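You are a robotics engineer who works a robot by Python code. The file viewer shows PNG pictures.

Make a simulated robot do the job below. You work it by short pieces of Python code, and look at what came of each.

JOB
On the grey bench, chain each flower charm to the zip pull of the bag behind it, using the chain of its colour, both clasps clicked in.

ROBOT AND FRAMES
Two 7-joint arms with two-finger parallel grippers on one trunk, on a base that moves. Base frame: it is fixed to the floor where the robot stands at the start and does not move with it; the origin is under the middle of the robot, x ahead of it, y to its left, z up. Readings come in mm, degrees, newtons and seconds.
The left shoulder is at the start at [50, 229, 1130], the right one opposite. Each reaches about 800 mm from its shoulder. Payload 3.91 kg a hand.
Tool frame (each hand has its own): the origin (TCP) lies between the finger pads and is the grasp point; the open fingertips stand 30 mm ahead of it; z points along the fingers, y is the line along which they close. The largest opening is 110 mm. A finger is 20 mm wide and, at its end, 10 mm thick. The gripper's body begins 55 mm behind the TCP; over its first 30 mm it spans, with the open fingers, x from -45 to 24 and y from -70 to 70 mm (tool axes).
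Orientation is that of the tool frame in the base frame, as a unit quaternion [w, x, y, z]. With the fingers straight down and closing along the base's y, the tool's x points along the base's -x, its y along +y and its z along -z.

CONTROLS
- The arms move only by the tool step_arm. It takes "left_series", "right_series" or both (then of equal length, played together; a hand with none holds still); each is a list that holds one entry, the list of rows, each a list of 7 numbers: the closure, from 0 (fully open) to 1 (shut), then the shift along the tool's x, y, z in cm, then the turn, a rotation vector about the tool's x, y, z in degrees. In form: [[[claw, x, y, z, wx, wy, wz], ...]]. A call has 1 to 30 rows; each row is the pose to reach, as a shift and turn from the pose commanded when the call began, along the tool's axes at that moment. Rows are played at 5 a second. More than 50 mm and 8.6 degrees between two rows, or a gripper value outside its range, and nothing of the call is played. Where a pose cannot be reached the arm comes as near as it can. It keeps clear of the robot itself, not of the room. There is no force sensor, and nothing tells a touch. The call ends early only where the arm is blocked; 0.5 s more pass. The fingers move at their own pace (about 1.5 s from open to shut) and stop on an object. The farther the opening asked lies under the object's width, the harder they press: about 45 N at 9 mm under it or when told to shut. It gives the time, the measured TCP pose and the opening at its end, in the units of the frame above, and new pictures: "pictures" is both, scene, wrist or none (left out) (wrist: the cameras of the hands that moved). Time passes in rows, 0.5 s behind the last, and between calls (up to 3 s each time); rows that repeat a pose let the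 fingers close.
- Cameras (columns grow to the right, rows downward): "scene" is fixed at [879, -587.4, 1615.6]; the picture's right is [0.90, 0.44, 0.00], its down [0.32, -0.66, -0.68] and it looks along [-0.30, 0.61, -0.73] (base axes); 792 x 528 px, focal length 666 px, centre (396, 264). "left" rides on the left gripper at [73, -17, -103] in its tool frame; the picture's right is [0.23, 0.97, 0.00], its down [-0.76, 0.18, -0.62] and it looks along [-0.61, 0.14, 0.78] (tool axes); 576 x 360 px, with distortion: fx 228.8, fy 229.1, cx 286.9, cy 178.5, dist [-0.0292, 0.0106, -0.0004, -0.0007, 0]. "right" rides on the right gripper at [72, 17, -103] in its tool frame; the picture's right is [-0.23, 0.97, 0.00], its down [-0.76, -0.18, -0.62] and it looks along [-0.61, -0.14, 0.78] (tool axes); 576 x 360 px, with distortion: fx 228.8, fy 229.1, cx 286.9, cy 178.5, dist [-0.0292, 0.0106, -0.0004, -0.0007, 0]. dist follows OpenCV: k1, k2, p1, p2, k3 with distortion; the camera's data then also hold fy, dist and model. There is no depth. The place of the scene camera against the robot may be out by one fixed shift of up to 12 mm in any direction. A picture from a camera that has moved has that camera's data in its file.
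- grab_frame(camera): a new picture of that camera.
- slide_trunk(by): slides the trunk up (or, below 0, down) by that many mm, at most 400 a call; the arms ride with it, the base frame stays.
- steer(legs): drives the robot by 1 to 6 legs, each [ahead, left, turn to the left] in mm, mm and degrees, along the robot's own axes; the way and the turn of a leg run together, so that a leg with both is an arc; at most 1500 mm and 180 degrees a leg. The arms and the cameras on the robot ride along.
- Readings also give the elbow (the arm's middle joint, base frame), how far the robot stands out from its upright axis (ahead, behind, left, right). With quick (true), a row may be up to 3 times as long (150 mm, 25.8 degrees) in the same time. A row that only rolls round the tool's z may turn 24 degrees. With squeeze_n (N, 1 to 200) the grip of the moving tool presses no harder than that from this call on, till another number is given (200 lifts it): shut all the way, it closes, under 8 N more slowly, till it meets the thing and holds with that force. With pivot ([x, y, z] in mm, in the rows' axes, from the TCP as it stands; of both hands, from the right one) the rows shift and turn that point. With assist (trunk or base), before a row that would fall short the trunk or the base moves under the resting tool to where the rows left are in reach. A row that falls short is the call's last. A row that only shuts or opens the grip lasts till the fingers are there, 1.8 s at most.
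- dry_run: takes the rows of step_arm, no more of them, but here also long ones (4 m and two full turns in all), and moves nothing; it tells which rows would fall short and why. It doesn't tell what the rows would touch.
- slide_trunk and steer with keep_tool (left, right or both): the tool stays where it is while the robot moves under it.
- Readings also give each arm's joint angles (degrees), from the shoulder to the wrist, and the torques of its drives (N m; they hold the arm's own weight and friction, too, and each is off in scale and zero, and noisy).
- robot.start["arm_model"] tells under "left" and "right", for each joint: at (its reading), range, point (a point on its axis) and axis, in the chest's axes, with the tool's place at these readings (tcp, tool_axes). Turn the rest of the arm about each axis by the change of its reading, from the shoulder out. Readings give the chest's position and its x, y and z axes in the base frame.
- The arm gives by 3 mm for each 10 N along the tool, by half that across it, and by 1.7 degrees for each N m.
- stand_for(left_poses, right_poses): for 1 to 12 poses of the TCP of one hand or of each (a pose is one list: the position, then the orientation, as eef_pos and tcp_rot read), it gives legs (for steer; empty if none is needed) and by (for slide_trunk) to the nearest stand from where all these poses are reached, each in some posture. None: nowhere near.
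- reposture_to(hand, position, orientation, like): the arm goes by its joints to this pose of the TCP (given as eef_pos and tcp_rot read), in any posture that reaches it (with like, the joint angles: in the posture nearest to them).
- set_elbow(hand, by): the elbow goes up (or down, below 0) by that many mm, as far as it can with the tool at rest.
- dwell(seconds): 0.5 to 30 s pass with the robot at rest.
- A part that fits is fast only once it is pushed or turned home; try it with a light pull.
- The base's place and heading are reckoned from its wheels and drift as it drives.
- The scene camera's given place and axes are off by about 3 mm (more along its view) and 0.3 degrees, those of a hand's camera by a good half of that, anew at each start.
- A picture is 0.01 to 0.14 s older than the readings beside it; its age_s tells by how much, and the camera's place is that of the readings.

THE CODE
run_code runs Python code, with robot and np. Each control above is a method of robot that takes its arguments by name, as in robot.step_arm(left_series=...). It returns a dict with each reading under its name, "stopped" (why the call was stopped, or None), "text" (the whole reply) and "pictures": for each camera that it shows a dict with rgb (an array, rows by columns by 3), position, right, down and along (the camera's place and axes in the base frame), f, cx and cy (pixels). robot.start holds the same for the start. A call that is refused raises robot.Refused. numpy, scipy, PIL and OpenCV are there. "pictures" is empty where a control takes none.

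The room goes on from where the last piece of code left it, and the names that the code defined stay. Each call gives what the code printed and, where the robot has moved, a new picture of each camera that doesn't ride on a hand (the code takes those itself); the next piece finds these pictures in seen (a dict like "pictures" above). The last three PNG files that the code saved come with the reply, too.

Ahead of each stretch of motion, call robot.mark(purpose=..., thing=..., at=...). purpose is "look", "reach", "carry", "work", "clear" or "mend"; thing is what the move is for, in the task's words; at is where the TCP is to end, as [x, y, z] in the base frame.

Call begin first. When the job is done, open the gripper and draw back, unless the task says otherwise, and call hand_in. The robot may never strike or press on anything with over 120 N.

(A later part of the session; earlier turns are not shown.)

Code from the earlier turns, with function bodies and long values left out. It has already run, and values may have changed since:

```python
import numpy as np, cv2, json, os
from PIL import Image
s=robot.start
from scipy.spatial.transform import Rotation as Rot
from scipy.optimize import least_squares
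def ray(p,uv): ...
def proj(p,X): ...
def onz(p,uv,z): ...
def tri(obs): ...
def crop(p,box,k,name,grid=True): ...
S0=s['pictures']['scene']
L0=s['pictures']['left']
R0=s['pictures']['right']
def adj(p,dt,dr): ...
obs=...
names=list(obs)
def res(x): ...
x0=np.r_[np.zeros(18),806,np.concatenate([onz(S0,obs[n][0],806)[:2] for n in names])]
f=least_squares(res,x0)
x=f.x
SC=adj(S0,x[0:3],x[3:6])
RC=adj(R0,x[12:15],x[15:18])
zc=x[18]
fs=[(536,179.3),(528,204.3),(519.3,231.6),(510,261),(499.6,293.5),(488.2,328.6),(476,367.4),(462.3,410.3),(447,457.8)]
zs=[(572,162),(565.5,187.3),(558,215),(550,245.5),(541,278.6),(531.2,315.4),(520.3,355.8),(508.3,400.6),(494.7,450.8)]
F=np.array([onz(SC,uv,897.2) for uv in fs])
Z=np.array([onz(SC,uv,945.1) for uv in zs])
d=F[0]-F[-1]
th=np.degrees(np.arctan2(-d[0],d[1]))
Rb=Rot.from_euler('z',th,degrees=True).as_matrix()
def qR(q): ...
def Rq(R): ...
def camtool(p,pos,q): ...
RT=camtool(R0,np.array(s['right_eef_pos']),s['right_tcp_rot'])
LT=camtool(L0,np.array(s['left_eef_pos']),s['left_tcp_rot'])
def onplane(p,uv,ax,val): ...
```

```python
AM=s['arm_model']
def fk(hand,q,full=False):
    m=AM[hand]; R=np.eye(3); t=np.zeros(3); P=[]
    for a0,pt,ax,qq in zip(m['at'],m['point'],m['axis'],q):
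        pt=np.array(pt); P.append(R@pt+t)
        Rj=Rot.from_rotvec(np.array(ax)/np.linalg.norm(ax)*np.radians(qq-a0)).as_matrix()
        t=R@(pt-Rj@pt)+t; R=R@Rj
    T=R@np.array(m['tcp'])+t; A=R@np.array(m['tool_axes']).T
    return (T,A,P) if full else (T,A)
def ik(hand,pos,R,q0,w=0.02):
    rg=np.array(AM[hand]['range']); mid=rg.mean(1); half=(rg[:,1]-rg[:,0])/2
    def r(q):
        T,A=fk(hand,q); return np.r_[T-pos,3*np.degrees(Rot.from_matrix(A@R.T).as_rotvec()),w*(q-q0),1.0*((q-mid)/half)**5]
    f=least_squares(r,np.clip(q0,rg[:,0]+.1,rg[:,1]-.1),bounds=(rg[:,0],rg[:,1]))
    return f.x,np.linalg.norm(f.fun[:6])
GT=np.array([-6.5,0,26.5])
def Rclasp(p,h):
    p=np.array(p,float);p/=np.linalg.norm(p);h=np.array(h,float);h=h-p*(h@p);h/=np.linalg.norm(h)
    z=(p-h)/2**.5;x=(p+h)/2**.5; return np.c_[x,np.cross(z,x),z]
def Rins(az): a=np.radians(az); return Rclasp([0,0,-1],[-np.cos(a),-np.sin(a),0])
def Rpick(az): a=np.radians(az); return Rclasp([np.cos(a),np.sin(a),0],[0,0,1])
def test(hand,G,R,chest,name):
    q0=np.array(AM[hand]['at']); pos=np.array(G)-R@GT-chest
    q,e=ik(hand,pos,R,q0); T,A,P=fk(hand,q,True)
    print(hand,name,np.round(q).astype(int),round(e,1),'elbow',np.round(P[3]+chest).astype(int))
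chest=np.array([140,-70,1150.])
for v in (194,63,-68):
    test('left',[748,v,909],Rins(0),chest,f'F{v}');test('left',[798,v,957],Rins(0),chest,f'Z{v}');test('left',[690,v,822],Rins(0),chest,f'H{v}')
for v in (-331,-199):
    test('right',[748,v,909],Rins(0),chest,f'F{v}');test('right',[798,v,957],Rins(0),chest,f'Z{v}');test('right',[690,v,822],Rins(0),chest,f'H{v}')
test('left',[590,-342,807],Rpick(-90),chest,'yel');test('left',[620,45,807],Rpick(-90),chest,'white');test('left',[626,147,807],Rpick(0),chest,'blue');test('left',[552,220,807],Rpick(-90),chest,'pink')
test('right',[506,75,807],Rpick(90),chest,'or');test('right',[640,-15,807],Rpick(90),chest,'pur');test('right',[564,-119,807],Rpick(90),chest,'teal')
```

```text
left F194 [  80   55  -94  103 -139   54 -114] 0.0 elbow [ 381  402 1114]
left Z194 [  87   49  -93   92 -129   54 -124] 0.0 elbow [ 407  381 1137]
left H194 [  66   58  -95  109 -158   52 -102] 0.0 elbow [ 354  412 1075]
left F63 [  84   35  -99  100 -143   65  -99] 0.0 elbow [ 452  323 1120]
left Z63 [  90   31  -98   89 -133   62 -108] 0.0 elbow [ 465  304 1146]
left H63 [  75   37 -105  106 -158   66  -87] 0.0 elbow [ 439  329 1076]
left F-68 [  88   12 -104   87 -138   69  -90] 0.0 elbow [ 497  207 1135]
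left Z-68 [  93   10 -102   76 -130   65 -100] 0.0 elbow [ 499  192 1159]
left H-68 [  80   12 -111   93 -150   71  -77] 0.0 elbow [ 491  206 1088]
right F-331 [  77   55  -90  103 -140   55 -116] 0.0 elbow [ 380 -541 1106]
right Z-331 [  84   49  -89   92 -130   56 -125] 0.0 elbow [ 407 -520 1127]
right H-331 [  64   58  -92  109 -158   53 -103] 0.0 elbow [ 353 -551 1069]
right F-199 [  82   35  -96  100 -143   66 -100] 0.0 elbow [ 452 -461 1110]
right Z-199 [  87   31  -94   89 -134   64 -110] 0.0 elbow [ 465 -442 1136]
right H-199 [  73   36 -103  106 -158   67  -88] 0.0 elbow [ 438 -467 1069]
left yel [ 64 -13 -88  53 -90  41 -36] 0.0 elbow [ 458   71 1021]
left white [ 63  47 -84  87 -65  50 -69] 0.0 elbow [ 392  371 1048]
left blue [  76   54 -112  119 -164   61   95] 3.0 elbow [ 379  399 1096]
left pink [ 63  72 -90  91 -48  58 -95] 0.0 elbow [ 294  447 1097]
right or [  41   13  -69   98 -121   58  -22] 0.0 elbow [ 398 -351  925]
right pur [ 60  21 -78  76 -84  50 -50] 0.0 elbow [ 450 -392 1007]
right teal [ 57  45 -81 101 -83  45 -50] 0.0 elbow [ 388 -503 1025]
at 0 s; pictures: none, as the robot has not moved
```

```python
for chest in (np.array([140,-70,1130.]),np.array([110,-70,1130.]),np.array([140,-70,1200.])):
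    print(chest)
    for v in (194,-68):
        test('left',[798,v,957],Rins(0),chest,f'Z{v}');test('left',[690,v,822],Rins(0),chest,f'H{v}')
    test('left',[590,-342,807],Rpick(-90),chest,'yel');test('left',[626,147,807],Rpick(0),chest,'blue')
    test('right',[506,75,807],Rpick(90),chest,'or')
print(onz(RC,(70,115),10),onz(SC,(25,440),20))
```

```text
[ 140.  -70. 1130.]
left Z194 [  89   50  -93   92 -126   56 -125] 0.0 elbow [ 406  382 1125]
left H194 [  69   59  -94  111 -155   53 -103] 0.0 elbow [ 352  416 1065]
left Z-68 [  94   10 -101   76 -128   66 -101] 0.0 elbow [ 498  193 1150]
left H-68 [  82   13 -110   95 -148   73  -78] 0.0 elbow [ 492  210 1078]
left yel [ 66 -12 -87  56 -91  42 -33] 0.0 elbow [ 464   76 1009]
left blue [  47   56  -75  122 -164   67   75] 0.2 elbow [ 331  406 1006]
right or [  43   13  -68  100 -120   60  -20] 0.0 elbow [ 405 -352  912]
[ 110.  -70. 1130.]
left Z194 [  90   45  -94   83 -123   53 -129] 0.0 elbow [ 393  364 1127]
left H194 [  70   56  -94  104 -152   51 -106] 0.0 elbow [ 339  404 1064]
left Z-68 [  94    7 -102   67 -125   62 -107] 0.0 elbow [ 470  176 1148]
left H-68 [  82   12 -109   89 -147   69  -82] 0.0 elbow [ 463  204 1078]
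left yel [ 68 -16 -88  44 -81  43 -44] 0.0 elbow [ 432   56 1020]
left blue [  31   47  -51  116 -164   69   58] 0.1 elbow [284 376 945]
right or [  48   13  -70   94 -114   57  -23] 0.0 elbow [ 392 -350  930]
[ 140.  -70. 1200.]
left Z194 [  82   48  -95   89 -134   49 -120] 0.0 elbow [ 409  376 1166]
left H194 [  45   54  -75  102 -164   50 -109] 0.9 elbow [ 333  399 1064]
left Z-68 [  88    9 -105   73 -134   62  -97] 0.0 elbow [ 499  186 1182]
left H-68 [  75   10 -114   87 -155   67  -74] 0.0 elbow [ 486  194 1111]
left yel [ 59 -16 -89  43 -85  38 -47] 0.0 elbow [ 441   53 1051]
left blue [  82   46 -126  112 -164   56  106] 14.2 elbow [ 414  370 1158]
right or [  37   12  -70   92 -121   53  -28] 0.0 elbow [ 382 -347  960]
[  552.01 -1469.38    10.  ] [-353.17 -254.11   20.  ]
at 0 s; pictures: none, as the robot has not moved
```

```python
robot.mark(purpose="reach",thing="stand at the grey bench for the chains",at=[432,144,1079])
r=robot.steer(legs=[[135,-58,6.7]])
print(r['text'])
PL=robot.grab_frame(camera='left')['pictures']['left'];PR=robot.grab_frame(camera='right')['pictures']['right']
for h,P in(('left',PL),('right',PR)):
    c=camtool(P,np.array(r[h+'_eef_pos']),r[h+'_tcp_rot']);print(c['position'],np.round(c['along']*100,2),np.round(c['right']*100,2))
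print(r['pictures']['scene']['position'],r['pictures']['scene']['right'])
Image.fromarray(np.vstack([PL['rgb'],PR['rgb']])).resize((1152,1440),Image.BICUBIC).save('a.png')
```

```text
time_s: 1.7
left_eef_pos: [430.8, 149.3, 1078.3]
left_tcp_rot: [0.0, -0.058, 0.998, 0.0]
left_width: 110.0
left_joint angles: [103.5, 48.5, -74.0, 127.9, -66.3, 104.4, -96.2]
left_joint torques: [13.15, -0.06, 5.58, -1.19, 0.0, -0.02, -0.05]
left_elbow: [347.2, 425.3, 1188.6]
right_eef_pos: [546.6, -132.2, 1160.5]
right_tcp_rot: [0.0, -0.058, 0.998, 0.0]
right_width: 110.1
right_joint angles: [107.4, 33.4, -70.2, 100.2, -68.6, 115.2, -105.7]
right_joint torques: [11.96, 0.16, 5.42, -1.37, 0.09, 0.04, 0.01]
right_elbow: [487.7, -390.0, 1216.7]
trunk travel left (down, up): [-350.0, 153.0]
robot x, y, heading: [137.3, -49.9, 6.8]
stands out: [441.0, 295.0, 514.0, 452.0]
chest position: [139.2, -48.6, 1128.9]
chest axes: [[0.9932, 0.1161, -0.0002], [-0.1161, 0.9932, 0.0], [0.0002, 0.0, 1.0]]
[  73.15  -16.94 -103.6 ] [-60.68  14.22  78.2 ] [22.84 97.36  0.03]
[  72.55   15.91 -105.2 ] [-60.5  -14.06  78.37] [-22.71  97.38  -0.04]
[ 879.  -587.4 1615.6] [0.9  0.44 0.  ]
at 2 s; pictures: scene, a.png
```

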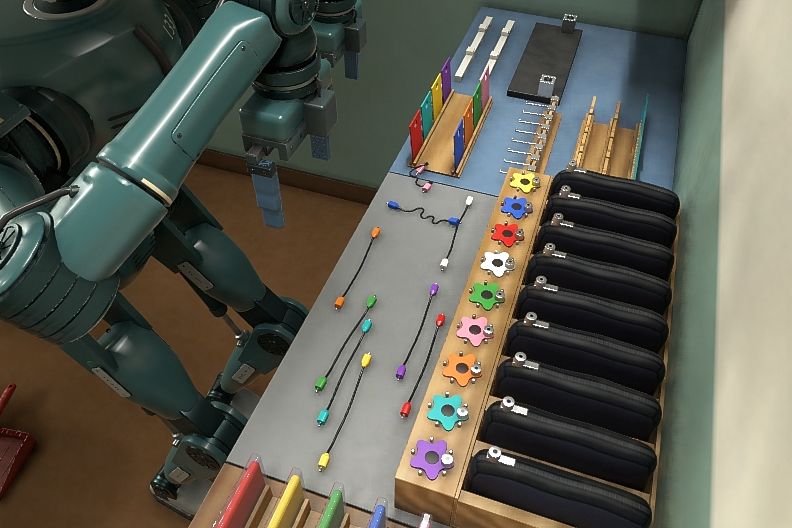

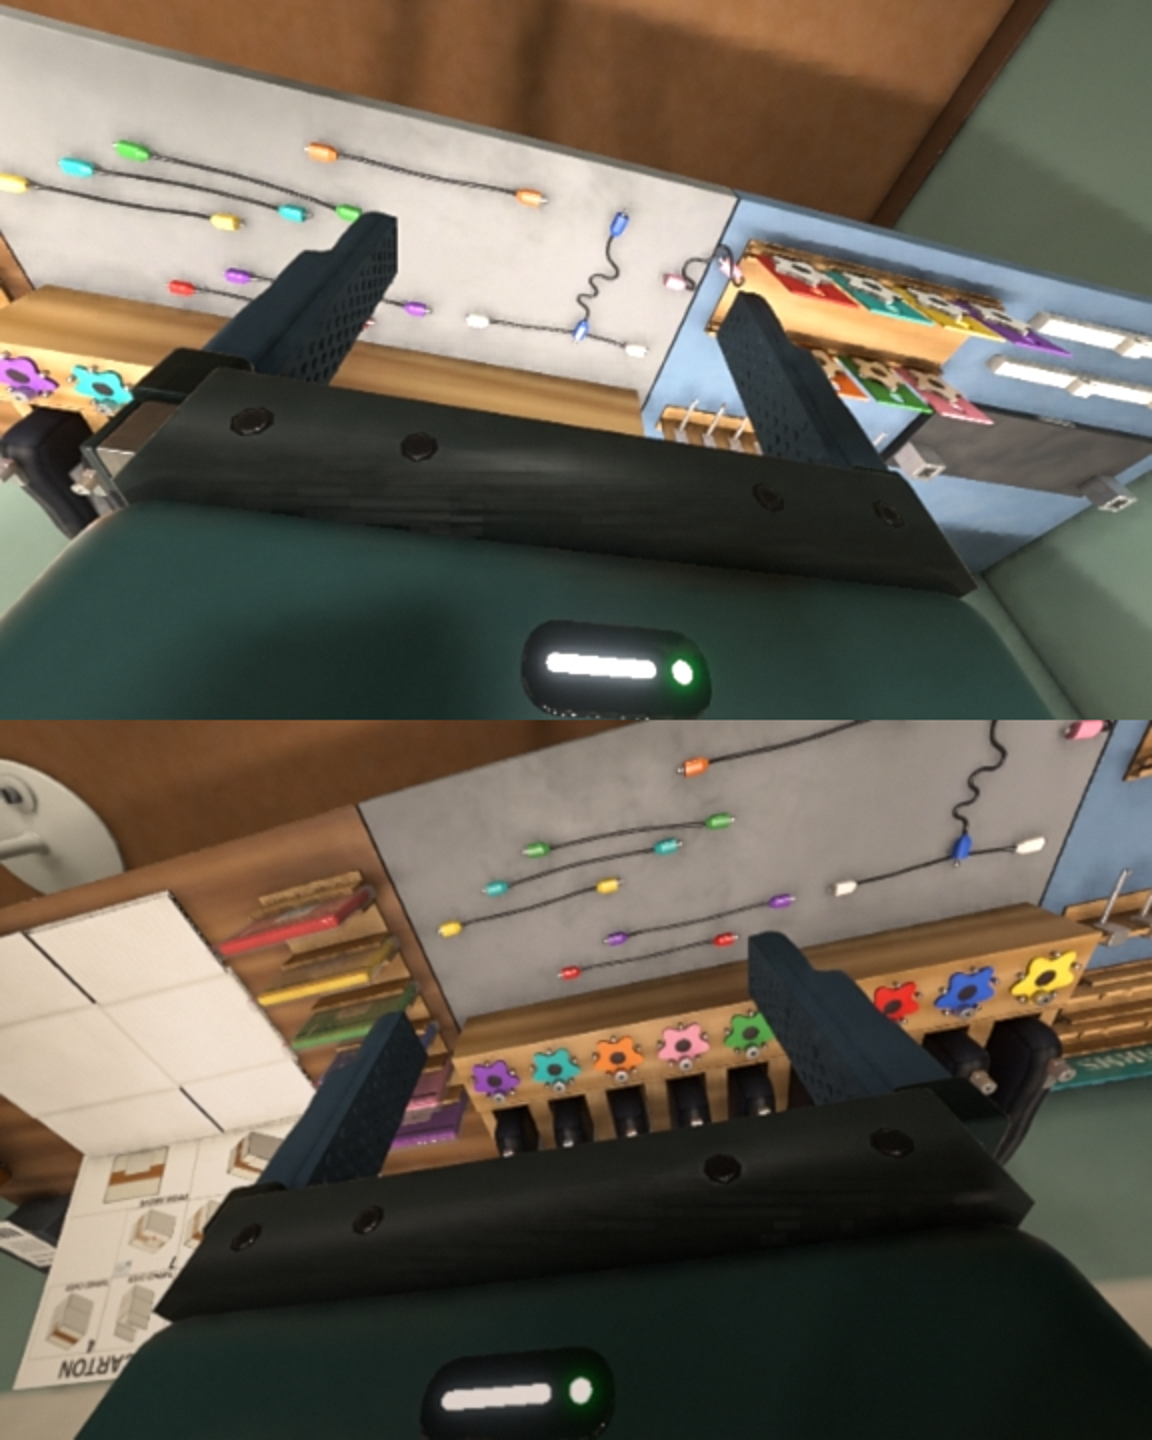

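```python
from scipy.interpolate import PchipInterpolator
from scipy.spatial.transform import Slerp, RotationSpline
def toB(p):
    q=dict(p)
    q['position']=Rb.T@np.array(p['position'],float)
    M=np.c_[p['right'],p['down'],p['along']]; U,_,Vt=np.linalg.svd(M); M=Rb.T@U@Vt
    q['right'],q['down'],q['along']=M.T
    return q
def meas(r,h): return Rb.T@np.array(r[h+'_eef_pos']), Rb.T@qR(r[h+'_tcp_rot'])
cmd={h:meas(r,h) for h in('left','right')}; clo={'left':0.,'right':0.}; last=r; LOG=[]
def Gof(h,g=None): p,R=cmd[h]; return p+R@(GT if g is None else g)
def cl(w): return float(np.clip(1-w/110,0,1))
def plan(h,wps,vmax=42,amax=8.0,nmin=1,ease=True):
    "wps: list of (G,R,closure); smooth path through them; returns list of (tcp,R,closure)"
    P=[Gof(h)]+[np.array(w[0],float) for w in wps]; Rs=[cmd[h][1]]+[w[1] for w in wps]; C=[clo[h]]+[w[2] for w in wps]
    t=[0]
    for i in range(1,len(P)):
        a=np.degrees(Rot.from_matrix(Rs[i]@Rs[i-1].T).magnitude())
        t.append(t[-1]+max(np.linalg.norm(P[i]-P[i-1])/vmax,a/amax,1e-3))
    t=np.array(t); fp=PchipInterpolator(t,np.array(P)) if len(P)>2 else (lambda s_: P[0]+np.outer(s_/t[-1],P[1]-P[0]))
    ts=np.linspace(0,t[-1],600); Pd=fp(ts); Rd=Slerp(t,Rot.from_matrix(Rs))(ts); Td=Pd-Rd.apply(GT)
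    c=np.r_[0,np.cumsum(np.maximum(np.maximum(np.linalg.norm(np.diff(Td,axis=0),axis=1)/vmax,np.degrees((Rd[1:]*Rd[:-1].inv()).magnitude())/amax),1e-9))]
    n=max(nmin,int(np.ceil(c[-1]+(1.2 if ease and c[-1]>1 else 0))))
    w=np.ones(n)
    if ease and n>=3: w[0]=.55;w[-1]=.3; 
    if ease and n>=6: w[-2]=.75
    while c[-1]/w.sum()>1.05: w=np.insert(w,len(w)//2,1.)
    si=np.interp(np.cumsum(w)/w.sum()*c[-1],c,ts); si[-1]=t[-1]
    Pr=fp(si); Rr=Slerp(t,Rot.from_matrix(Rs))(si)
    return [(Pr[i]-Rr[i].apply(GT),Rr[i].as_matrix(),float(np.interp(si[i],t,C))) for i in range(len(si))]
def rows(h,seq):
    p0,R0_=cmd[h]
    return [[float(c)]+list(R0_.T@(p-p0)/10)+list(np.degrees(Rot.from_matrix(R0_.T@R).as_rotvec())) for p,R,c in seq]
def dry(**seqs):
    for h,q in seqs.items():
        q2=q if len(q)<=30 else [q[int(i)] for i in np.linspace(0,len(q)-1,30)]
        d=robot.dry_run(**{h+'_series':[rows(h,q2)]}); print(h,len(q),d['text'][:700])
PIC={}
def play(pics=True,quiet=False,kw={},**seqs):
    global last
    n=max(len(q) for q in seqs.values())
    seqs={h:list(q)+[q[-1]]*(n-len(q)) for h,q in seqs.items()}
    k=int(np.ceil(n/30)); m=int(np.ceil(n/k))
    for i in range(0,n,m):
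        r=robot.step_arm(**{h+'_series':[rows(h,q[i:i+m])] for h,q in seqs.items()},**kw); last=r
        for h,q in seqs.items():
            e=q[i:i+m][-1]; cmd[h]=(e[0].copy(),e[1].copy()); clo[h]=e[2]
        if r['stopped']: print('STOPPED',r['stopped'],r['text']); break
    for h in seqs:
        p,R=meas(r,h); e=p-cmd[h][0]; er=np.degrees(Rot.from_matrix(R@cmd[h][1].T).as_rotvec())
        if pics: PIC[h]=snap(h)
        LOG.append(dict(h=h,cmd=cmd[h],meas=(p,R),pic=PIC.get(h) if pics else None,w=r[h+'_width'],q=r[h+'_joint angles'],tq=r[h+'_joint torques'],t=r['time_s']))
        if not quiet: print(f"#{len(LOG)-1} {h} t={r['time_s']} G={Gof(h)} err={e} rot={er} w={r[h+'_width']} q={np.round(r[h+'_joint angles']).astype(int)} elb={np.round(Rb.T@r[h+'_elbow'])} chz={r['chest position'][2]}")
    return r
def snap(c): return toB(robot.grab_frame(camera=c)['pictures'][c])
def mark(purpose,thing,G,R): robot.mark(purpose=purpose,thing=thing,at=[float(v) for v in Rb@(np.array(G)-R@GT)])
def show(p,name='a.png',k=2): Image.fromarray(p['rgb']).resize((p['rgb'].shape[1]*k,p['rgb'].shape[0]*k),Image.BICUBIC).save(name)
PL1,PR1=toB(PL),toB(PR); S0B=toB(S0)
crop(PR1,(210,10,400,200),6,'a.png');crop(PR1,(400,0,560,190),6,'b.png')
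print(cmd)
```

```text
{'left': (array([ 445.38,   97.57, 1078.3 ]), array([[-1.,  0.,  0.],
       [ 0.,  1.,  0.],
       [ 0.,  0., -1.]])), 'right': (array([ 527.25, -195.6 , 1160.5 ]), array([[-1.,  0.,  0.],
       [ 0.,  1.,  0.],
       [ 0.,  0., -1.]]))}
at 2 s; pictures: a.png, b.png
```

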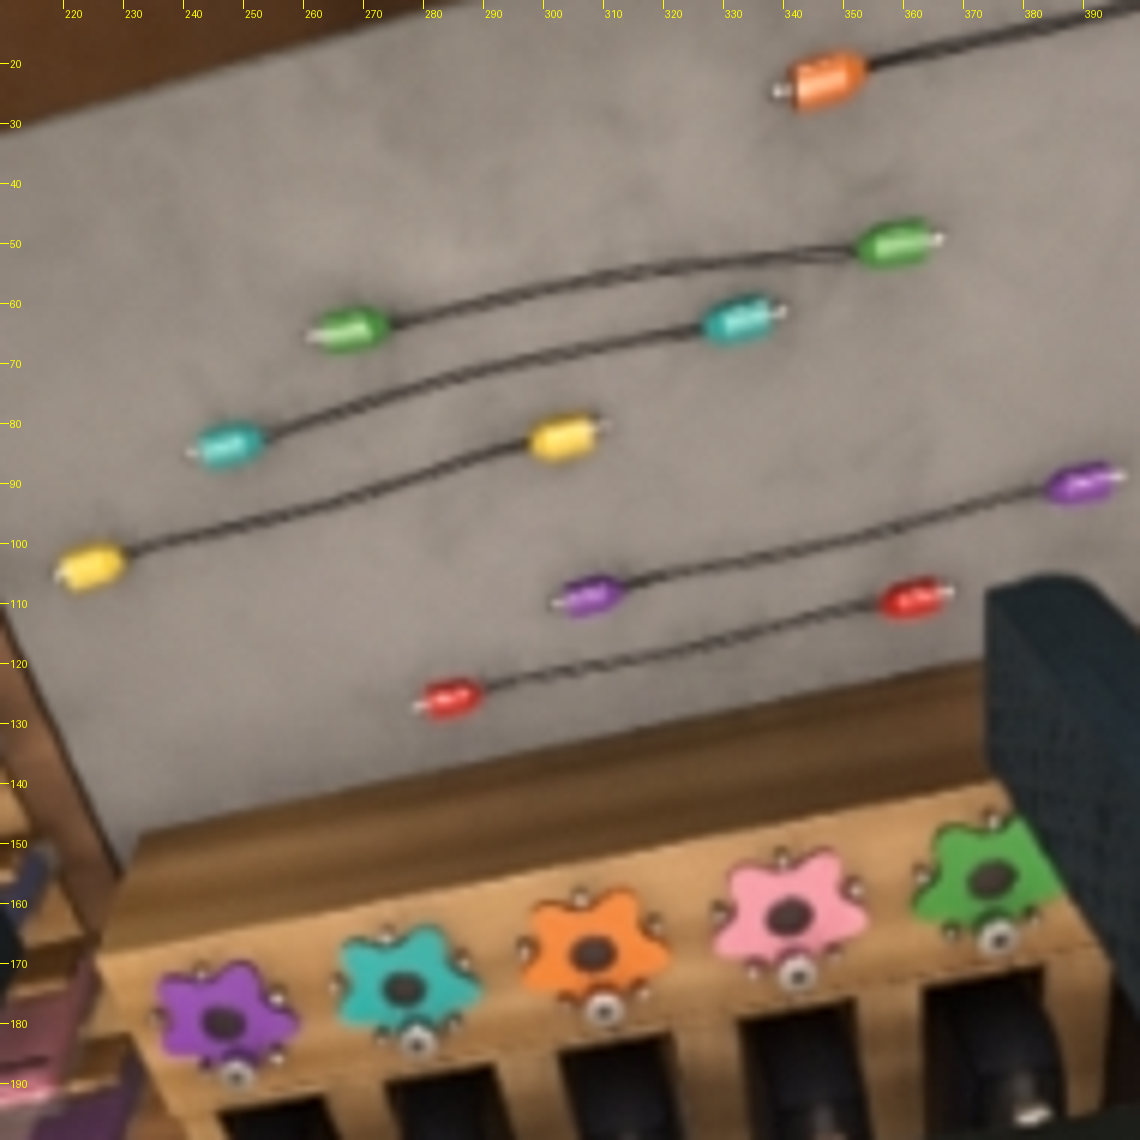

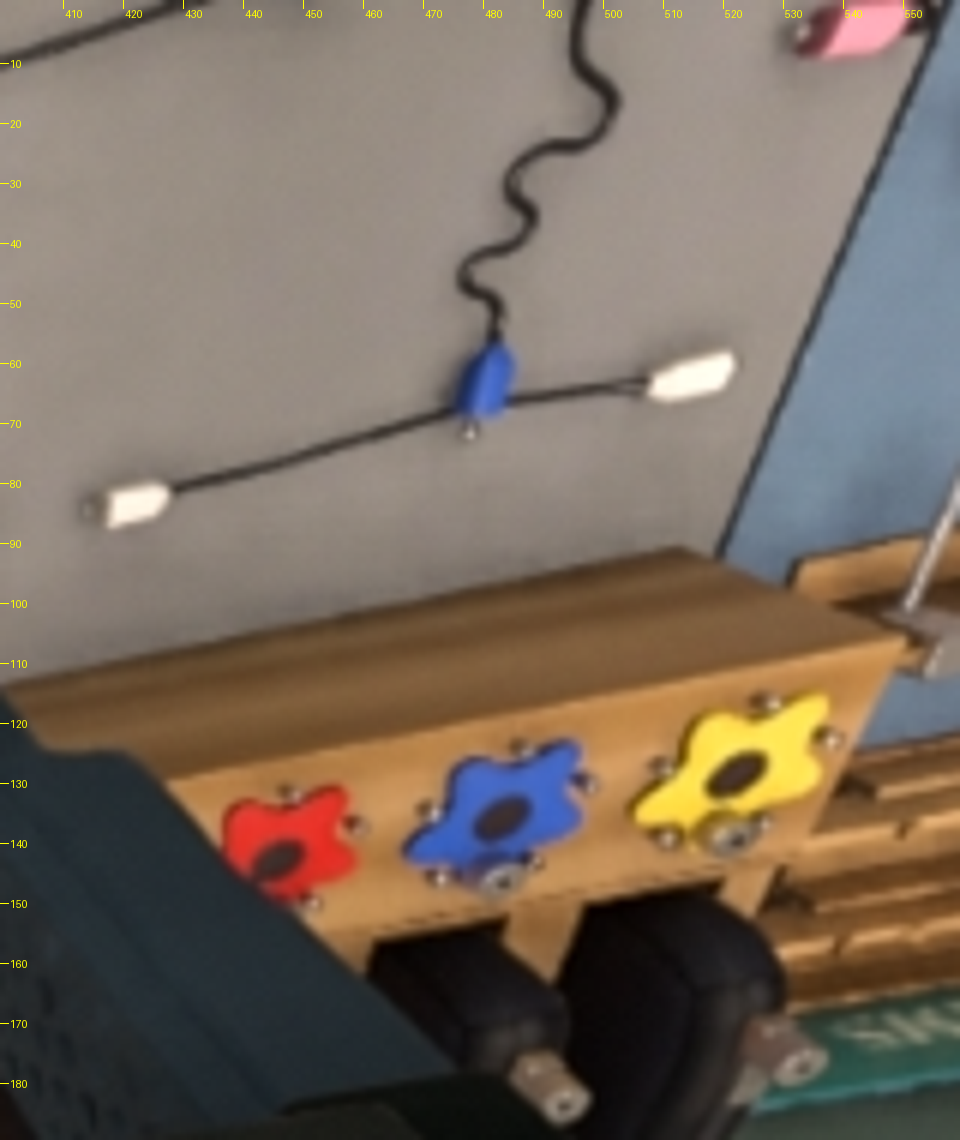

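```python
def blob(p,uv,rad=9,white=False):
    im=p['rgb'].astype(float); u,v=uv
    for it in range(3):
        x0,y0=int(round(u))-rad,int(round(v))-rad
        W=im[max(y0,0):y0+2*rad+1,max(x0,0):x0+2*rad+1]; yy,xx=np.mgrid[max(y0,0):max(y0,0)+W.shape[0],max(x0,0):max(x0,0)+W.shape[1]]
        bg=np.median(np.r_[W[0],W[-1],W[:,0],W[:,-1]],0); b=bg/np.linalg.norm(bg)
        if white: d=np.clip(W@b-bg@b,0,None); w=np.clip(d/np.percentile(d,97)*1.6-.3,0,1)
        else:
            ch=W-(W@b)[...,None]*b; c0=ch[int(round(v))-max(y0,0)-1:int(round(v))-max(y0,0)+2,int(round(u))-max(x0,0)-1:int(round(u))-max(x0,0)+2].mean((0,1))
            d=ch@c0/np.linalg.norm(c0); w=np.clip(d/np.percentile(d,95)*2-.4,0,1)
        u,v=(w*xx).sum()/w.sum(),(w*yy).sum()/w.sum()
    return np.array([u,v])
CL={n:Rb.T@np.r_[x[19+2*i:21+2*i],807] for i,n in enumerate(names)}
CL['purpleL']=Rb.T@onz(SC,(433.7,289),807);CL['whiteR']=Rb.T@onz(SC,(444.3,263),807)
SCB=toB(SC); ob=[]
for n,X in CL.items():
    for ci,(c,lim) in enumerate(((SCB,None),(PL1,0),(PR1,0))):
        uv=proj(c,X)
        if ci and not(8<uv[0]<568 and 8<uv[1]<190): continue
        if ci==1 and n in('greenL','redL','yellowR'): continue
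        if n=='blueB': continue
        b=blob(c,uv,10,n.startswith('white')); 
        if np.linalg.norm(b-uv)<4: ob.append((n,ci,b))
fo={8:(248.8,188.7),7:(278.8,183.2),6:(310.2,178),5:(342.5,172),4:(376,166),1:(483.2,146),0:(521.3,139)}
zo={1:(493.8,183.3),0:(532.5,177)}
nn=[n for n in CL if n!='blueB']
def res(x):
    C=[adj(S0B,x[0:3],x[3:6]),adj(PL1,x[6:9],x[9:12]),adj(PR1,x[12:15],x[15:18])]
    r=[x[0:3]/8,x[3:6]/.4,x[6:9]/1.5,x[9:12]/.2,x[12:15]/1.5,x[15:18]/.2]
    for n,ci,b in ob: i=nn.index(n); r.append((proj(C[ci],[x[27+2*i],x[28+2*i],x[18]])-b)/.3)
    uF,vF,zF,pitch,sl,uZ,vZ,zZ=x[19:27]
    for i in range(9):
        X=[uF+sl*(i-4),vF-pitch*(i-4),zF]; r.append((proj(C[0],X)-fs[i])/.3)
        if i in fo: r.append((proj(C[2],X)-fo[i])/.3)
        X=[uZ+sl*(i-4),vZ-pitch*(i-4),zZ]; r.append((proj(C[0],X)-zs[i])/.3)
        if i in zo: r.append((proj(C[2],X)-zo[i])/.4)
    return np.concatenate(r)
x1=np.r_[np.zeros(18),807,748,-68,897,65.6,0,798,-68,945,np.concatenate([CL[n][:2] for n in nn])]
f=least_squares(res,x1,loss='soft_l1'); x1=f.x; print(x1[:27],f.cost,len(f.fun)); print(np.sqrt(np.diag(np.linalg.inv(f.jac.T@f.jac)))[:27])
for i,n in enumerate(nn): CL[n]=np.r_[x1[27+2*i:29+2*i],x1[18]]; print(n,CL[n])
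SCB=adj(S0B,x1[0:3],x1[3:6]); SCADJ=x1[:6].copy()
def scene(): return adj(snap('scene'),SCADJ[:3],SCADJ[3:])
crop(SCB,(355,215,395,250),20,'a.png')
```

```text
[  1.43  -2.08  -9.42   0.27  -0.22  -0.39  -0.73   0.2    1.5   -0.04  -0.02   0.06   0.66  -0.13  -1.02  -0.07  -0.01  -0.03 808.59 747.92 -68.62 897.77
  65.67  -0.18 798.07 -68.59 947.1 ] 20.733604192605313 152
[4.35 4.73 3.85 0.11 0.2  0.16 1.47 1.42 1.77 0.14 0.16 0.15 1.42 1.35 1.64 0.11 0.16 0.15 3.63 2.89 1.5  3.06 0.48 0.18 3.21 1.62 2.88]
orangeL [507.5   73.37 808.59]
orangeR [508.7  -88.77 808.59]
blueA [513.38 152.13 808.59]
whiteL [638.59 208.59 808.59]
greenR [ 540.61 -234.75  808.59]
greenL [554.64 -72.39 808.59]
tealR [ 564.24 -282.61  808.59]
tealL [ 565.01 -119.54  808.59]
yellowR [ 591.   -341.01  808.59]
yellowL [ 586.41 -178.19  808.59]
purpleR [ 640.45 -178.55  808.59]
redR [ 666.46 -234.34  808.59]
redL [666.89 -71.39 808.59]
purpleL [639.35 -15.66 808.59]
whiteR [639.5   45.21 808.59]
at 2 s; pictures: a.png
```

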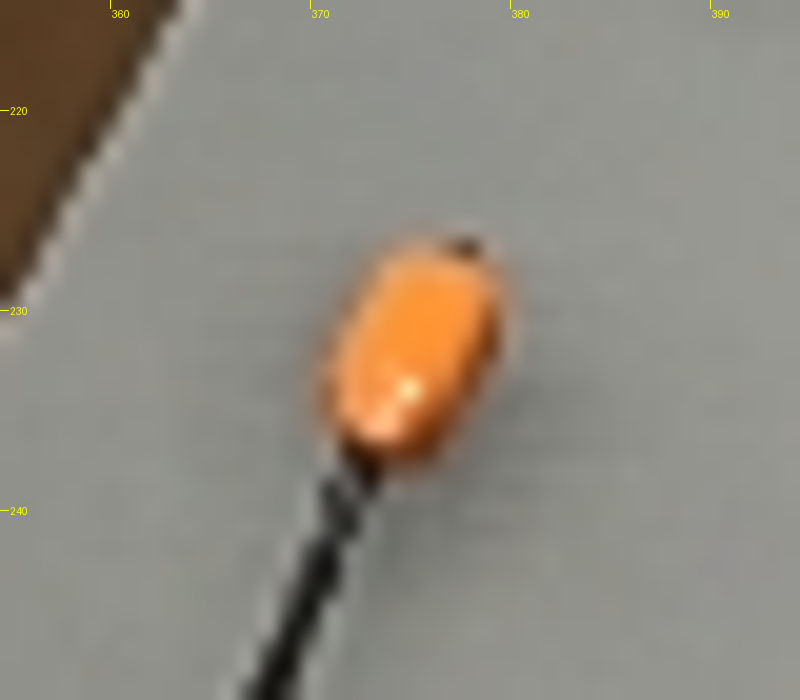

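```python
Rg=Rpick(94); G=CL['orangeL']+[0,-12,38]
def mid(Ra,Rb_,f): return Slerp([0,1],Rot.from_matrix([Ra,Rb_]))([f]).as_matrix()[0]
q=plan('right',[([520,-60,940],mid(cmd['right'][1],Rg,.7),cl(45)),(G,Rg,cl(26))])
dry(right=q)
```

```text
right 14 every row is in reach
at 2 s; pictures: scene
```

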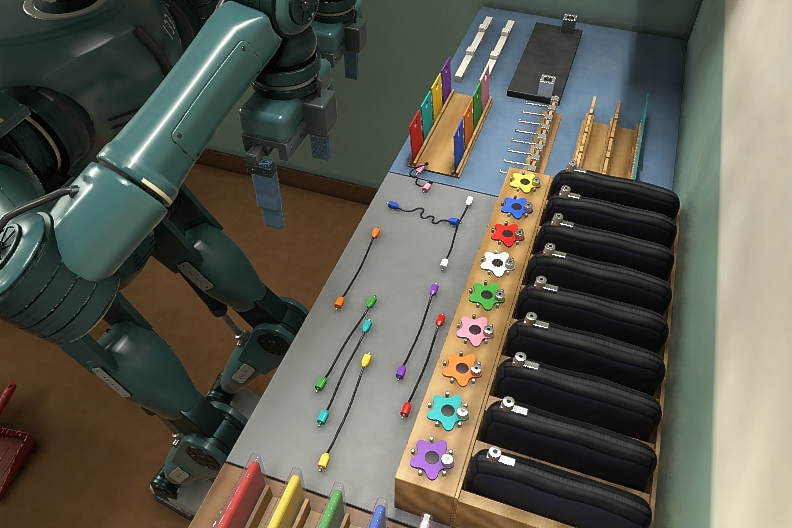

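```python
mark("reach","orange chain's clasp",CL['orangeL'],Rg)
r=play(right=q)
P=PIC['right']; show(P); uv=proj(P,CL['orangeL']); print(uv)
crop(P,(uv[0]-45,uv[1]-35,uv[0]+45,uv[1]+55),10,'b.png')
```

```text
#0 right t=5.1 G=[507.5   61.37 846.59] err=[-1.26  1.19  1.07] rot=[ 0.01  0.07 -0.1 ] w=25.7 q=[ 76  19 -97 102 -95  37 -15] elb=[ 473. -380. 1054.] chz=1128.7
[297.15 147.92]
at 5 s; pictures: scene, a.png, b.png
```

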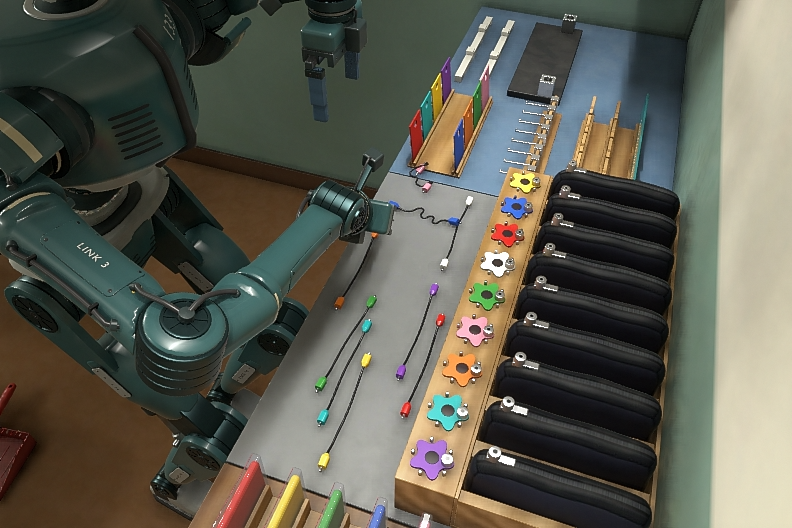

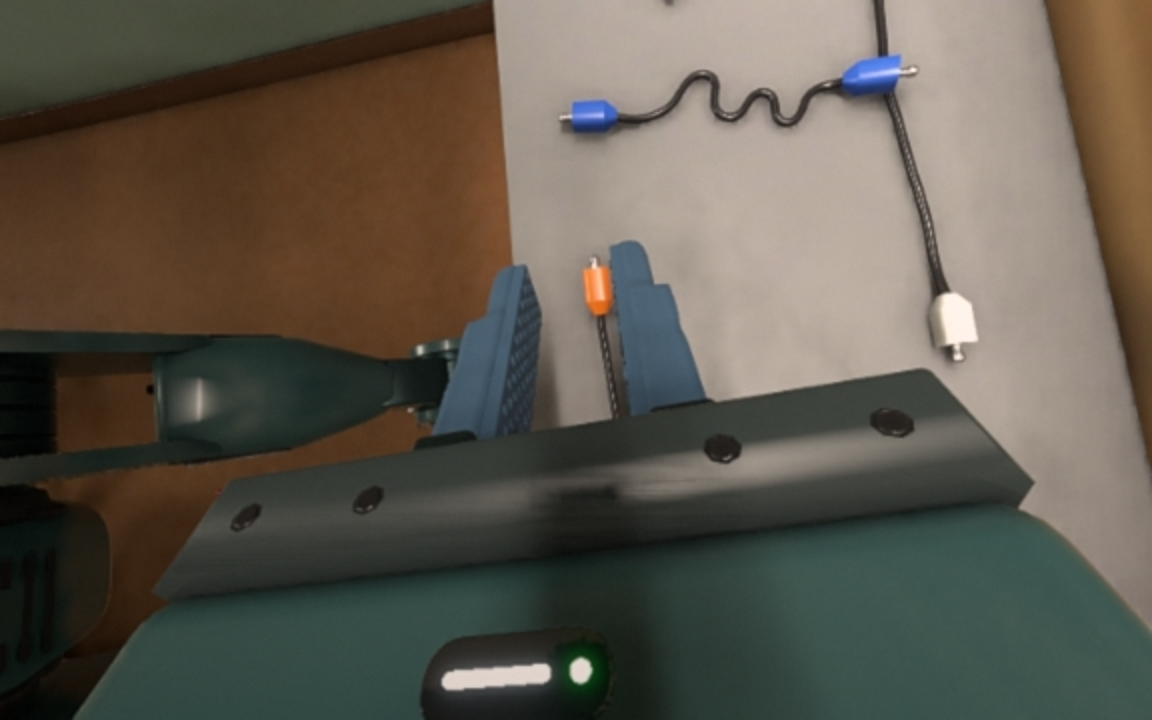

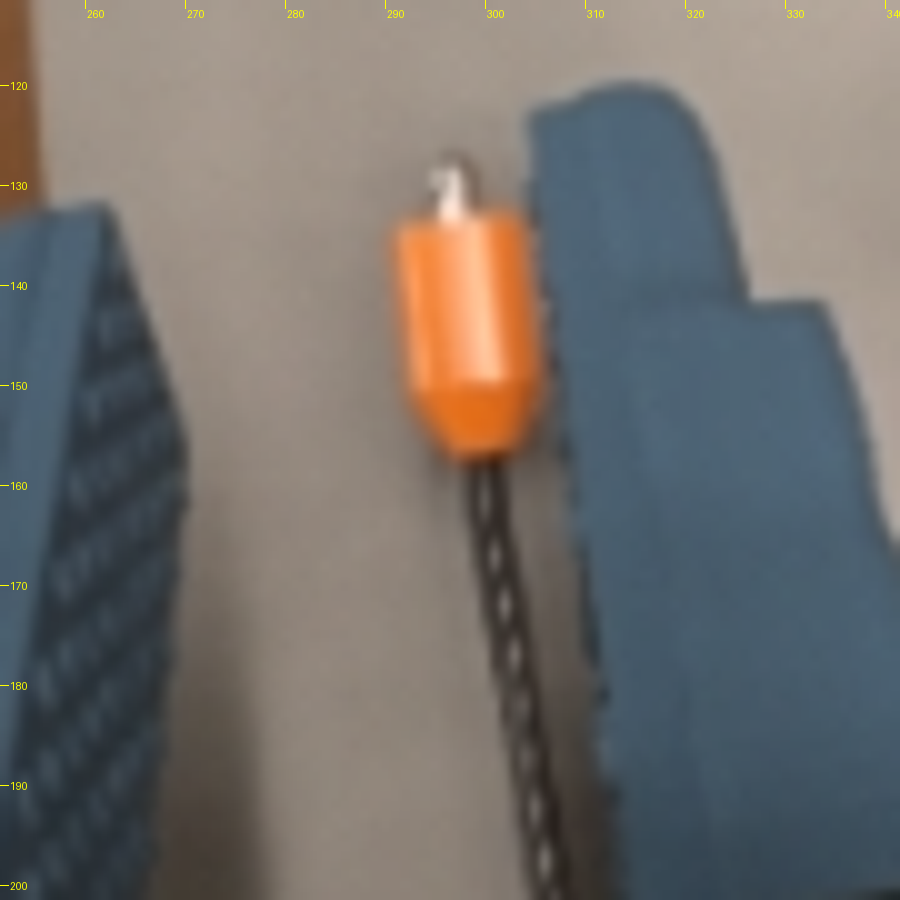

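```python
def side(ims,name):
    W=sum(i.width for i in ims);H=max(i.height for i in ims);o=Image.new('RGB',(W,H));x_=0
    for i in ims:o.paste(i,(x_,0));x_+=i.width
    o.save(name)
side([crop(P,(455,135,500,190),9,None),crop(P,(415,15,465,60),9,None),crop(P,(273,38,318,78),9,None)],'a.png')
for n,uv_ in(('orangeL',(298,144)),('whiteR',(477,160)),('blueA',(297,58))):
    b=blob(P,uv_,18,n.startswith('white')); print(n,b,onz(P,b,808.6),CL[n])
c=camtool(P,*[cmd['right'][0],Rq(cmd['right'][1])]);print(c['position'],c['along']*100)
print(P['position'])
```

```text
orangeL [298.35 144.76] [508.78  75.92 808.6 ] [507.5   73.37 808.59]
whiteR [478.52 159.74] [642.61  46.67 808.6 ] [639.5   45.21 808.59]
blueA [296.01  56.58] [514.64 155.18 808.6 ] [513.38 152.13 808.59]
[  74.27   15.5  -104.45] [-60.72 -14.36  78.14]
[525.43  27.06 996.3 ]
at 5 s; pictures: a.png
```

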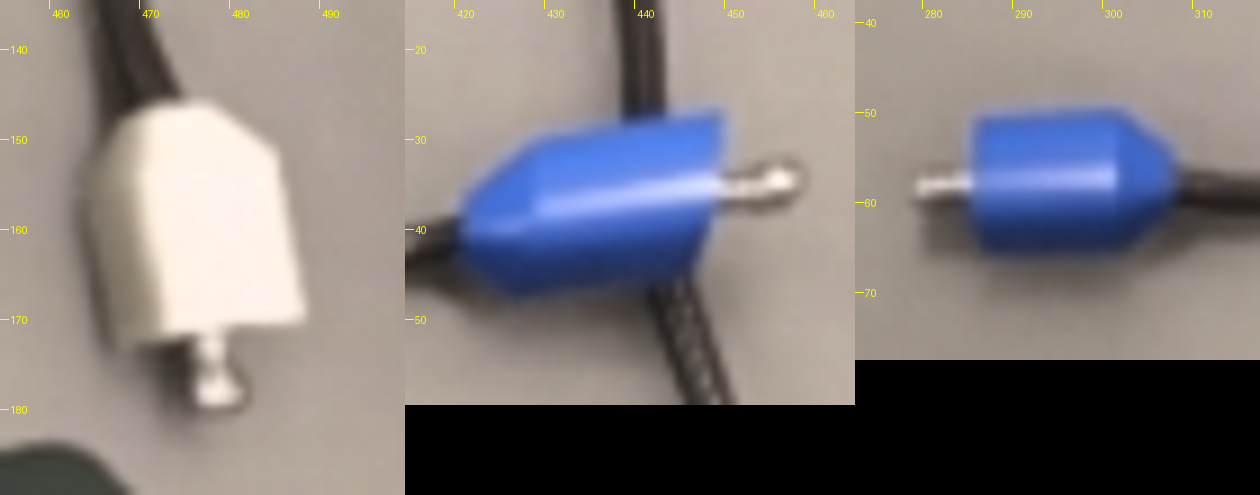

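```python
from PIL import ImageDraw
def nomcam(h):
    sg=1 if h=='right' else -1
    al=np.array([-.6068,-.1415*sg,.7821]); ri=np.array([-.2278*sg,.9737,0]); al/=np.linalg.norm(al); ri-=al*(ri@al); ri/=np.linalg.norm(ri)
    return dict(position=np.array([72.5,16.8*sg,-103.3]),right=ri,down=np.cross(al,ri),along=al,f=228.8,fy=229.1,cx=286.9,cy=178.5,dist=P['dist'])
def over(p,box,k,polys,cam=None,col=(0,255,0),im=None):
    box=[int(v) for v in box]; im=im or crop(p,box,k,None); d=ImageDraw.Draw(im)
    for X in polys:
        uv=np.atleast_2d(proj(cam or p,X)); pts_=[((u-box[0]+.5)*k,(v-box[1]+.5)*k) for u,v in uv]
        if len(pts_)>1: d.line(pts_,fill=col,width=1)
        else: a,b=pts_[0]; d.line([(a-4,b),(a+4,b)],fill=col);d.line([(a,b-4),(a,b+4)],fill=col)
    return im
def fing(w): return [np.array([[10,y,0],[10,y,30],[-10,y,30],[-10,y,0]]) for y in(w/2,-w/2)]
NR,NL=nomcam('right'),nomcam('left')
side([over(PR1,(185,135,225,195),9,fing(110),NR),over(PR1,(360,95,400,155),9,fing(110),NR),over(P,(245,112,325,172),9,fing(25.7),NR)],'a.png')
side([over(PL1,(170,95,210,155),9,fing(110),NL),over(PL1,(350,135,390,195),9,fing(110),NL)],'b.png')
```

```text
at 5 s; pictures: a.png, b.png
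```

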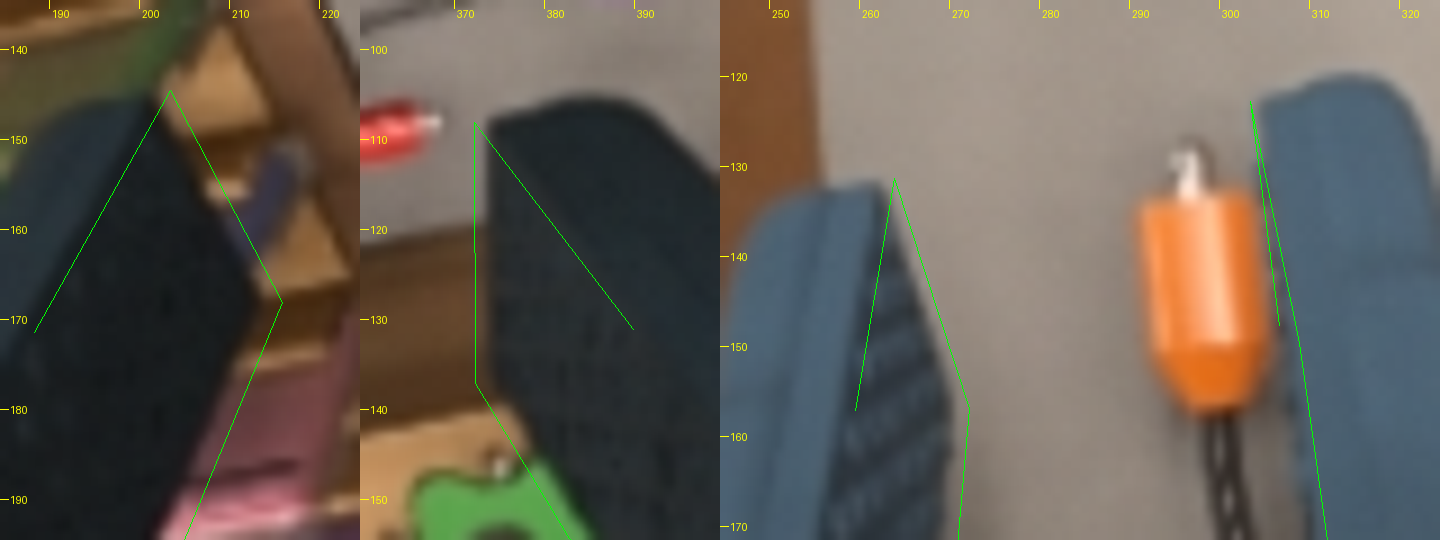

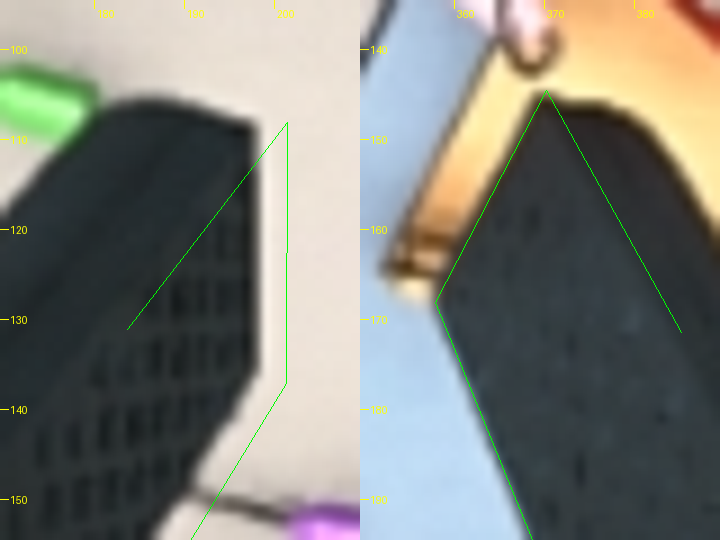

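```python
FO={'right':[((10,-55.05,30),(202.2,145.2)),((-10,-55.05,30),(213.8,167.5)),((10,55.05,30),(373.7,107.7)),((-10,55.05,30),(373.7,136.3)),((10,-12.85,30),(262.7,131.6)),((-10,-12.85,30),(270.7,157)),((10,12.85,30),(304.3,122.6))],
'left':[((10,-55,30),(198.3,108.2)),((-10,-55,30),(198.3,136)),((10,55,30),(369.3,144.8)),((-10,55,30),(358.3,167.8))]}
def res(x):
    r=[x[12:15]/1.]
    for j,(h,N) in enumerate((('right',NR),('left',NL))):
        c=adj(N,x[6*j:6*j+3],x[6*j+3:6*j+6]); r+=[x[6*j:6*j+3]/1.5,x[6*j+3:6*j+6]/.15]
        for X,uv in FO[h]:
            X=np.array(X,float); X=X+[np.sign(X[0])*x[13],np.sign(X[1])*x[12],x[14]]; r.append((proj(c,X)-uv)/.35)
    return np.concatenate(r)
f=least_squares(res,np.zeros(15)); print(f.x,f.cost); print(np.sqrt(np.diag(np.linalg.inv(f.jac.T@f.jac))))
MT={'right':adj(NR,f.x[0:3],f.x[3:6]),'left':adj(NL,f.x[6:9],f.x[9:12])}
def camat(h,pose,rgb):
    p,R=pose; c=dict(MT[h]); c['position']=p+R@MT[h]['position']; c['rgb']=rgb
    for k in('right','down','along'): c[k]=R@MT[h][k]
    return c
from scipy.spatial import ConvexHull
from scipy.special import ndtr
DIM=dict(w=10.,rc=2.5,L=12.,T=5.,re=2.5,pin=6.)
def cverts(D=DIM):
    a=D['w']/2-D['rc']; V=[]
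    for k in range(4):
        for t in np.linspace(0,90,4):
            an=np.radians(90*k+t); cx=a*(1 if k in(0,3) else -1); cy=a*(1 if k in(0,1) else -1)
            for l in(0,-D['L']): V.append([l,cx+D['rc']*np.cos(an),cy+D['rc']*np.sin(an)])
    for an in np.radians(np.arange(0,360,30)): V.append([-D['L']-D['T'],D['re']*np.cos(an),D['re']*np.sin(an)])
    return np.array(V)   # clasp frame: x = pin direction, origin = centre of front face, z = h
def sdf(uv,pts):
    H=ConvexHull(uv); return (pts@H.equations[:,:2].T+H.equations[:,2]).max(1)
def alpha(p,box,seed,white=False):
    x0,y0,x1,y1=box; W=p['rgb'][y0:y1,x0:x1].astype(float)
    c=np.median(p['rgb'][int(seed[1])-3:int(seed[1])+4,int(seed[0])-3:int(seed[0])+4].reshape(-1,3).astype(float),0)
    if white: return np.clip((W.mean(2)-(c.mean()-70))/60,0,1)
    g=np.array([1.06,1,.94]);g/=np.linalg.norm(g); ch=c-(c@g)*g; d=(W@ch)/(ch@ch)
    return np.clip(d/.9,0,1)
def Rc(az,el=0,roll=0): return Rot.from_euler('ZYX',[az,-el,roll],degrees=True).as_matrix()
def fitclasp(views,posef,x0,prior=None,D=DIM,white=False,rad=24):
    "views: list of (cam,mask or None); posef(x)->(origin,R,D)"
    data=[]; o,R,_=posef(np.array(x0,float))
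    for c,mk in views:
        uv=proj(c,o-R[:,0]*7); H,Wd=c['rgb'].shape[:2]
        box=[max(int(uv[0])-rad,0),max(int(uv[1])-rad,0),min(int(uv[0])+rad,Wd),min(int(uv[1])+rad,H)]
        A=alpha(c,box,uv,white); yy,xx=np.mgrid[box[1]:box[3],box[0]:box[2]]; pts_=np.c_[xx.ravel(),yy.ravel()].astype(float)
        keep=np.ones(len(pts_),bool) if mk is None else mk(pts_)
        data.append((c,pts_[keep],A.ravel()[keep],box))
    def r(x):
        o,R,D_=posef(x); V=cverts(D_)@R.T+o
        out=[(ndtr(-sdf(proj(c,V),pt)/.8)-A)/.15 for c,pt,A,_ in data]
        if prior: out.append(prior(x))
        return np.concatenate(out)
    f=least_squares(r,np.array(x0,float),loss='soft_l1',diff_step=None,x_scale='jac')
    return f.x,f,[d[3] for d in data]
def outline(c,o,R,D=DIM):
    V=cverts(D)@R.T+o; H=ConvexHull(proj(c,V)); return [V[np.r_[H.vertices,H.vertices[0]]],np.array([o,o+R[:,0]*D['pin']]),np.array([o+R[:,0]*D['pin']])]
Pc=camat('right',LOG[0]['meas'],P['rgb']); ims=[]
for n,az,wh in(('orangeL',95,0),('whiteR',-90,1),('blueA',180,0)):
    X=onz(Pc,blob(P,{'orangeL':(298,144),'whiteR':(477,160),'blueA':(297,58)}[n],18,wh),808.6)+Rc(az)[:,0]*8
    pf=lambda x:(np.array([x[0],x[1],808.6]),Rc(x[2]),dict(DIM,w=x[3],L=x[4],T=x[5],rc=x[6],re=x[7]))
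    xx,f,bx=fitclasp([(Pc,None)],pf,[X[0],X[1],az,10,12,5,2.5,2.5],prior=lambda x:np.array([(x[6]-2.5)/1,(x[7]-2.5)/1]),white=wh); print(n,xx,f.cost)
    ims.append(over(Pc,bx[0],9,outline(Pc,*pf(xx))))
side(ims,'a.png')
```

```text
[-0.59  0.1   0.39  0.01  0.01  0.01 -0.15  1.01  0.08 -0.03  0.01  0.03  0.7  -0.37 -0.21] 5.515074815254154
[0.44 0.4  0.81 0.13 0.14 0.1  0.43 0.44 0.8  0.13 0.14 0.1  0.17 0.08 0.76]
orangeL [509.44  84.84  90.24  11.24  13.83   5.     3.2    3.18] 107.07006787987964
whiteR [642.27  38.78 -88.23   7.87  13.53   4.81   2.58   2.18] 155.58077153312215
blueA [506.96 156.29 170.88   9.13  13.69   5.2    2.45   2.05] 114.50864403253557
at 5 s; pictures: a.png
```

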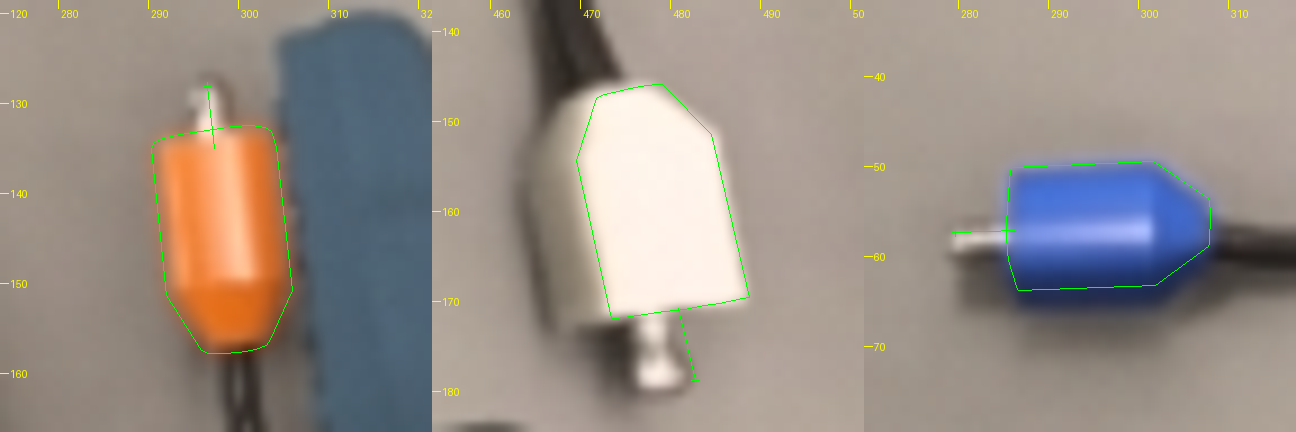

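```python
from scipy.ndimage import map_coordinates
def lab(p):
    if 'lab' not in p: p['lab']=cv2.cvtColor(p['rgb'].astype(np.float32)/255,cv2.COLOR_RGB2Lab)
    return p['lab']
def samp(im,uv): return np.stack([map_coordinates(im[...,k],[uv[...,1],uv[...,0]],order=1,mode='nearest') for k in range(im.shape[2])],-1)
def edges(c,uv,nrm,rng,wl=1.,wc=1.5):
    t=np.arange(-rng,rng+.01,.1); Q=uv[:,None,:]+t[None,:,None]*nrm[:,None,:]; tg=np.c_[-nrm[:,1],nrm[:,0]][:,None,:]
    im=lab(c); g=0
    for s_ in(-.6,0,.6): g=g+samp(im,Q+.7*nrm[:,None,:]+s_*tg)-samp(im,Q-.7*nrm[:,None,:]+s_*tg)
    m=np.linalg.norm(g*[wl,wc,wc],axis=2)/3; m=m*np.exp(-.5*(t/(1.3*rng))**2)
    i=m.argmax(1); mx=m.max(1); w=np.clip(m-.7*mx[:,None],0,None)*(np.abs(t[None]-t[i][:,None])<1.1)
    return (w*t).sum(1)/w.sum(1),mx
def fingermask(h,w,grow=1.0):
    "function: pixels not hidden by the camera-side finger"
    sg=1 if h=='right' else -1
    V=np.array([[x_,sg*y,z] for x_ in(-10,10) for y in(w/2+.7,w/2+11) for z in(30,-50)]); uv=proj(MT[h],V)
    return lambda pts_: sdf(uv,pts_)>grow
def fitE(views,posef,x0,prior=None,rngs=(4,3,2,1.5,1.2),wl=1.,wc=1.5):
    x=np.array(x0,float)
    for rng in rngs:
        o,R,D=posef(x); V=cverts(D)@R.T+o; dat=[]
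        for c,mk in views:
            uv=proj(c,V); H=ConvexHull(uv).vertices; A=[];B=[];T=[]
            for a,b in zip(H,np.roll(H,-1)):
                l=np.linalg.norm(uv[a]-uv[b]); n=int(l+.5)
                for t in (np.arange(n)+.5)/max(n,1): A.append(a);B.append(b);T.append(t)
            A,B,T=np.array(A),np.array(B),np.array(T)[:,None]
            pt=uv[A]*(1-T)+uv[B]*T; d=uv[B]-uv[A]; d/=np.linalg.norm(d,axis=1)[:,None]; nr=np.c_[d[:,1],-d[:,0]]
            off,mx=edges(c,pt,nr,rng,wl,wc); k=mx>5
            if mk: k&=mk(pt)
            dat.append((c,A[k],B[k],T[k],nr[k],(pt+off[:,None]*nr)[k],np.clip(mx[k]/20,.3,1)))
        def r(x):
            o,R,D=posef(x); V=cverts(D)@R.T+o; out=[]
            for c,A,B,T,nr,tg,w in dat:
                uv=proj(c,V); out.append(((uv[A]*(1-T)+uv[B]*T-tg)*nr).sum(1)*w/.4)
            if prior: out.append(np.atleast_1d(prior(x)))
            return np.concatenate(out)
        f=least_squares(r,x,loss='soft_l1',x_scale='jac'); x=f.x
    return x,f
def boxof(c,X,rad=24): uv=proj(c,X); return [uv[0]-rad,uv[1]-rad,uv[0]+rad,uv[1]+rad]
ims=[]
for n,x0 in(('orangeL',[509.4,84.8,92]),('whiteR',[644,38.8,-88]),('blueA',[507,155,172])):
    pf=lambda x:(np.array([x[0],x[1],808.6]),Rc(x[2]),dict(DIM,w=x[3],L=x[4],T=x[5],rc=x[6],re=x[7]))
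    xx,f=fitE([(Pc,None)],pf,x0+[10.3,13,5,2.5,2.5],prior=lambda x:np.array([(x[6]-2.5)/1,(x[7]-2.5)/1])); print(n,xx,f.cost)
    o,R,D=pf(xx); ims.append(over(Pc,boxof(Pc,o-7*R[:,0]),9,outline(Pc,o,R,D)))
side(ims,'a.png')
```

```text
orangeL [509.67  84.5   89.94  10.5   13.18   4.77   3.05   2.67] 0.8266646824859785
whiteR [642.17  38.75 -88.04   8.04  13.28   5.43   2.45   2.3 ] 10.96327932536065
blueA [506.96 155.06 171.32  10.2   13.84   4.86   2.42   2.27] 0.773151721292088
at 5 s; pictures: a.png
```

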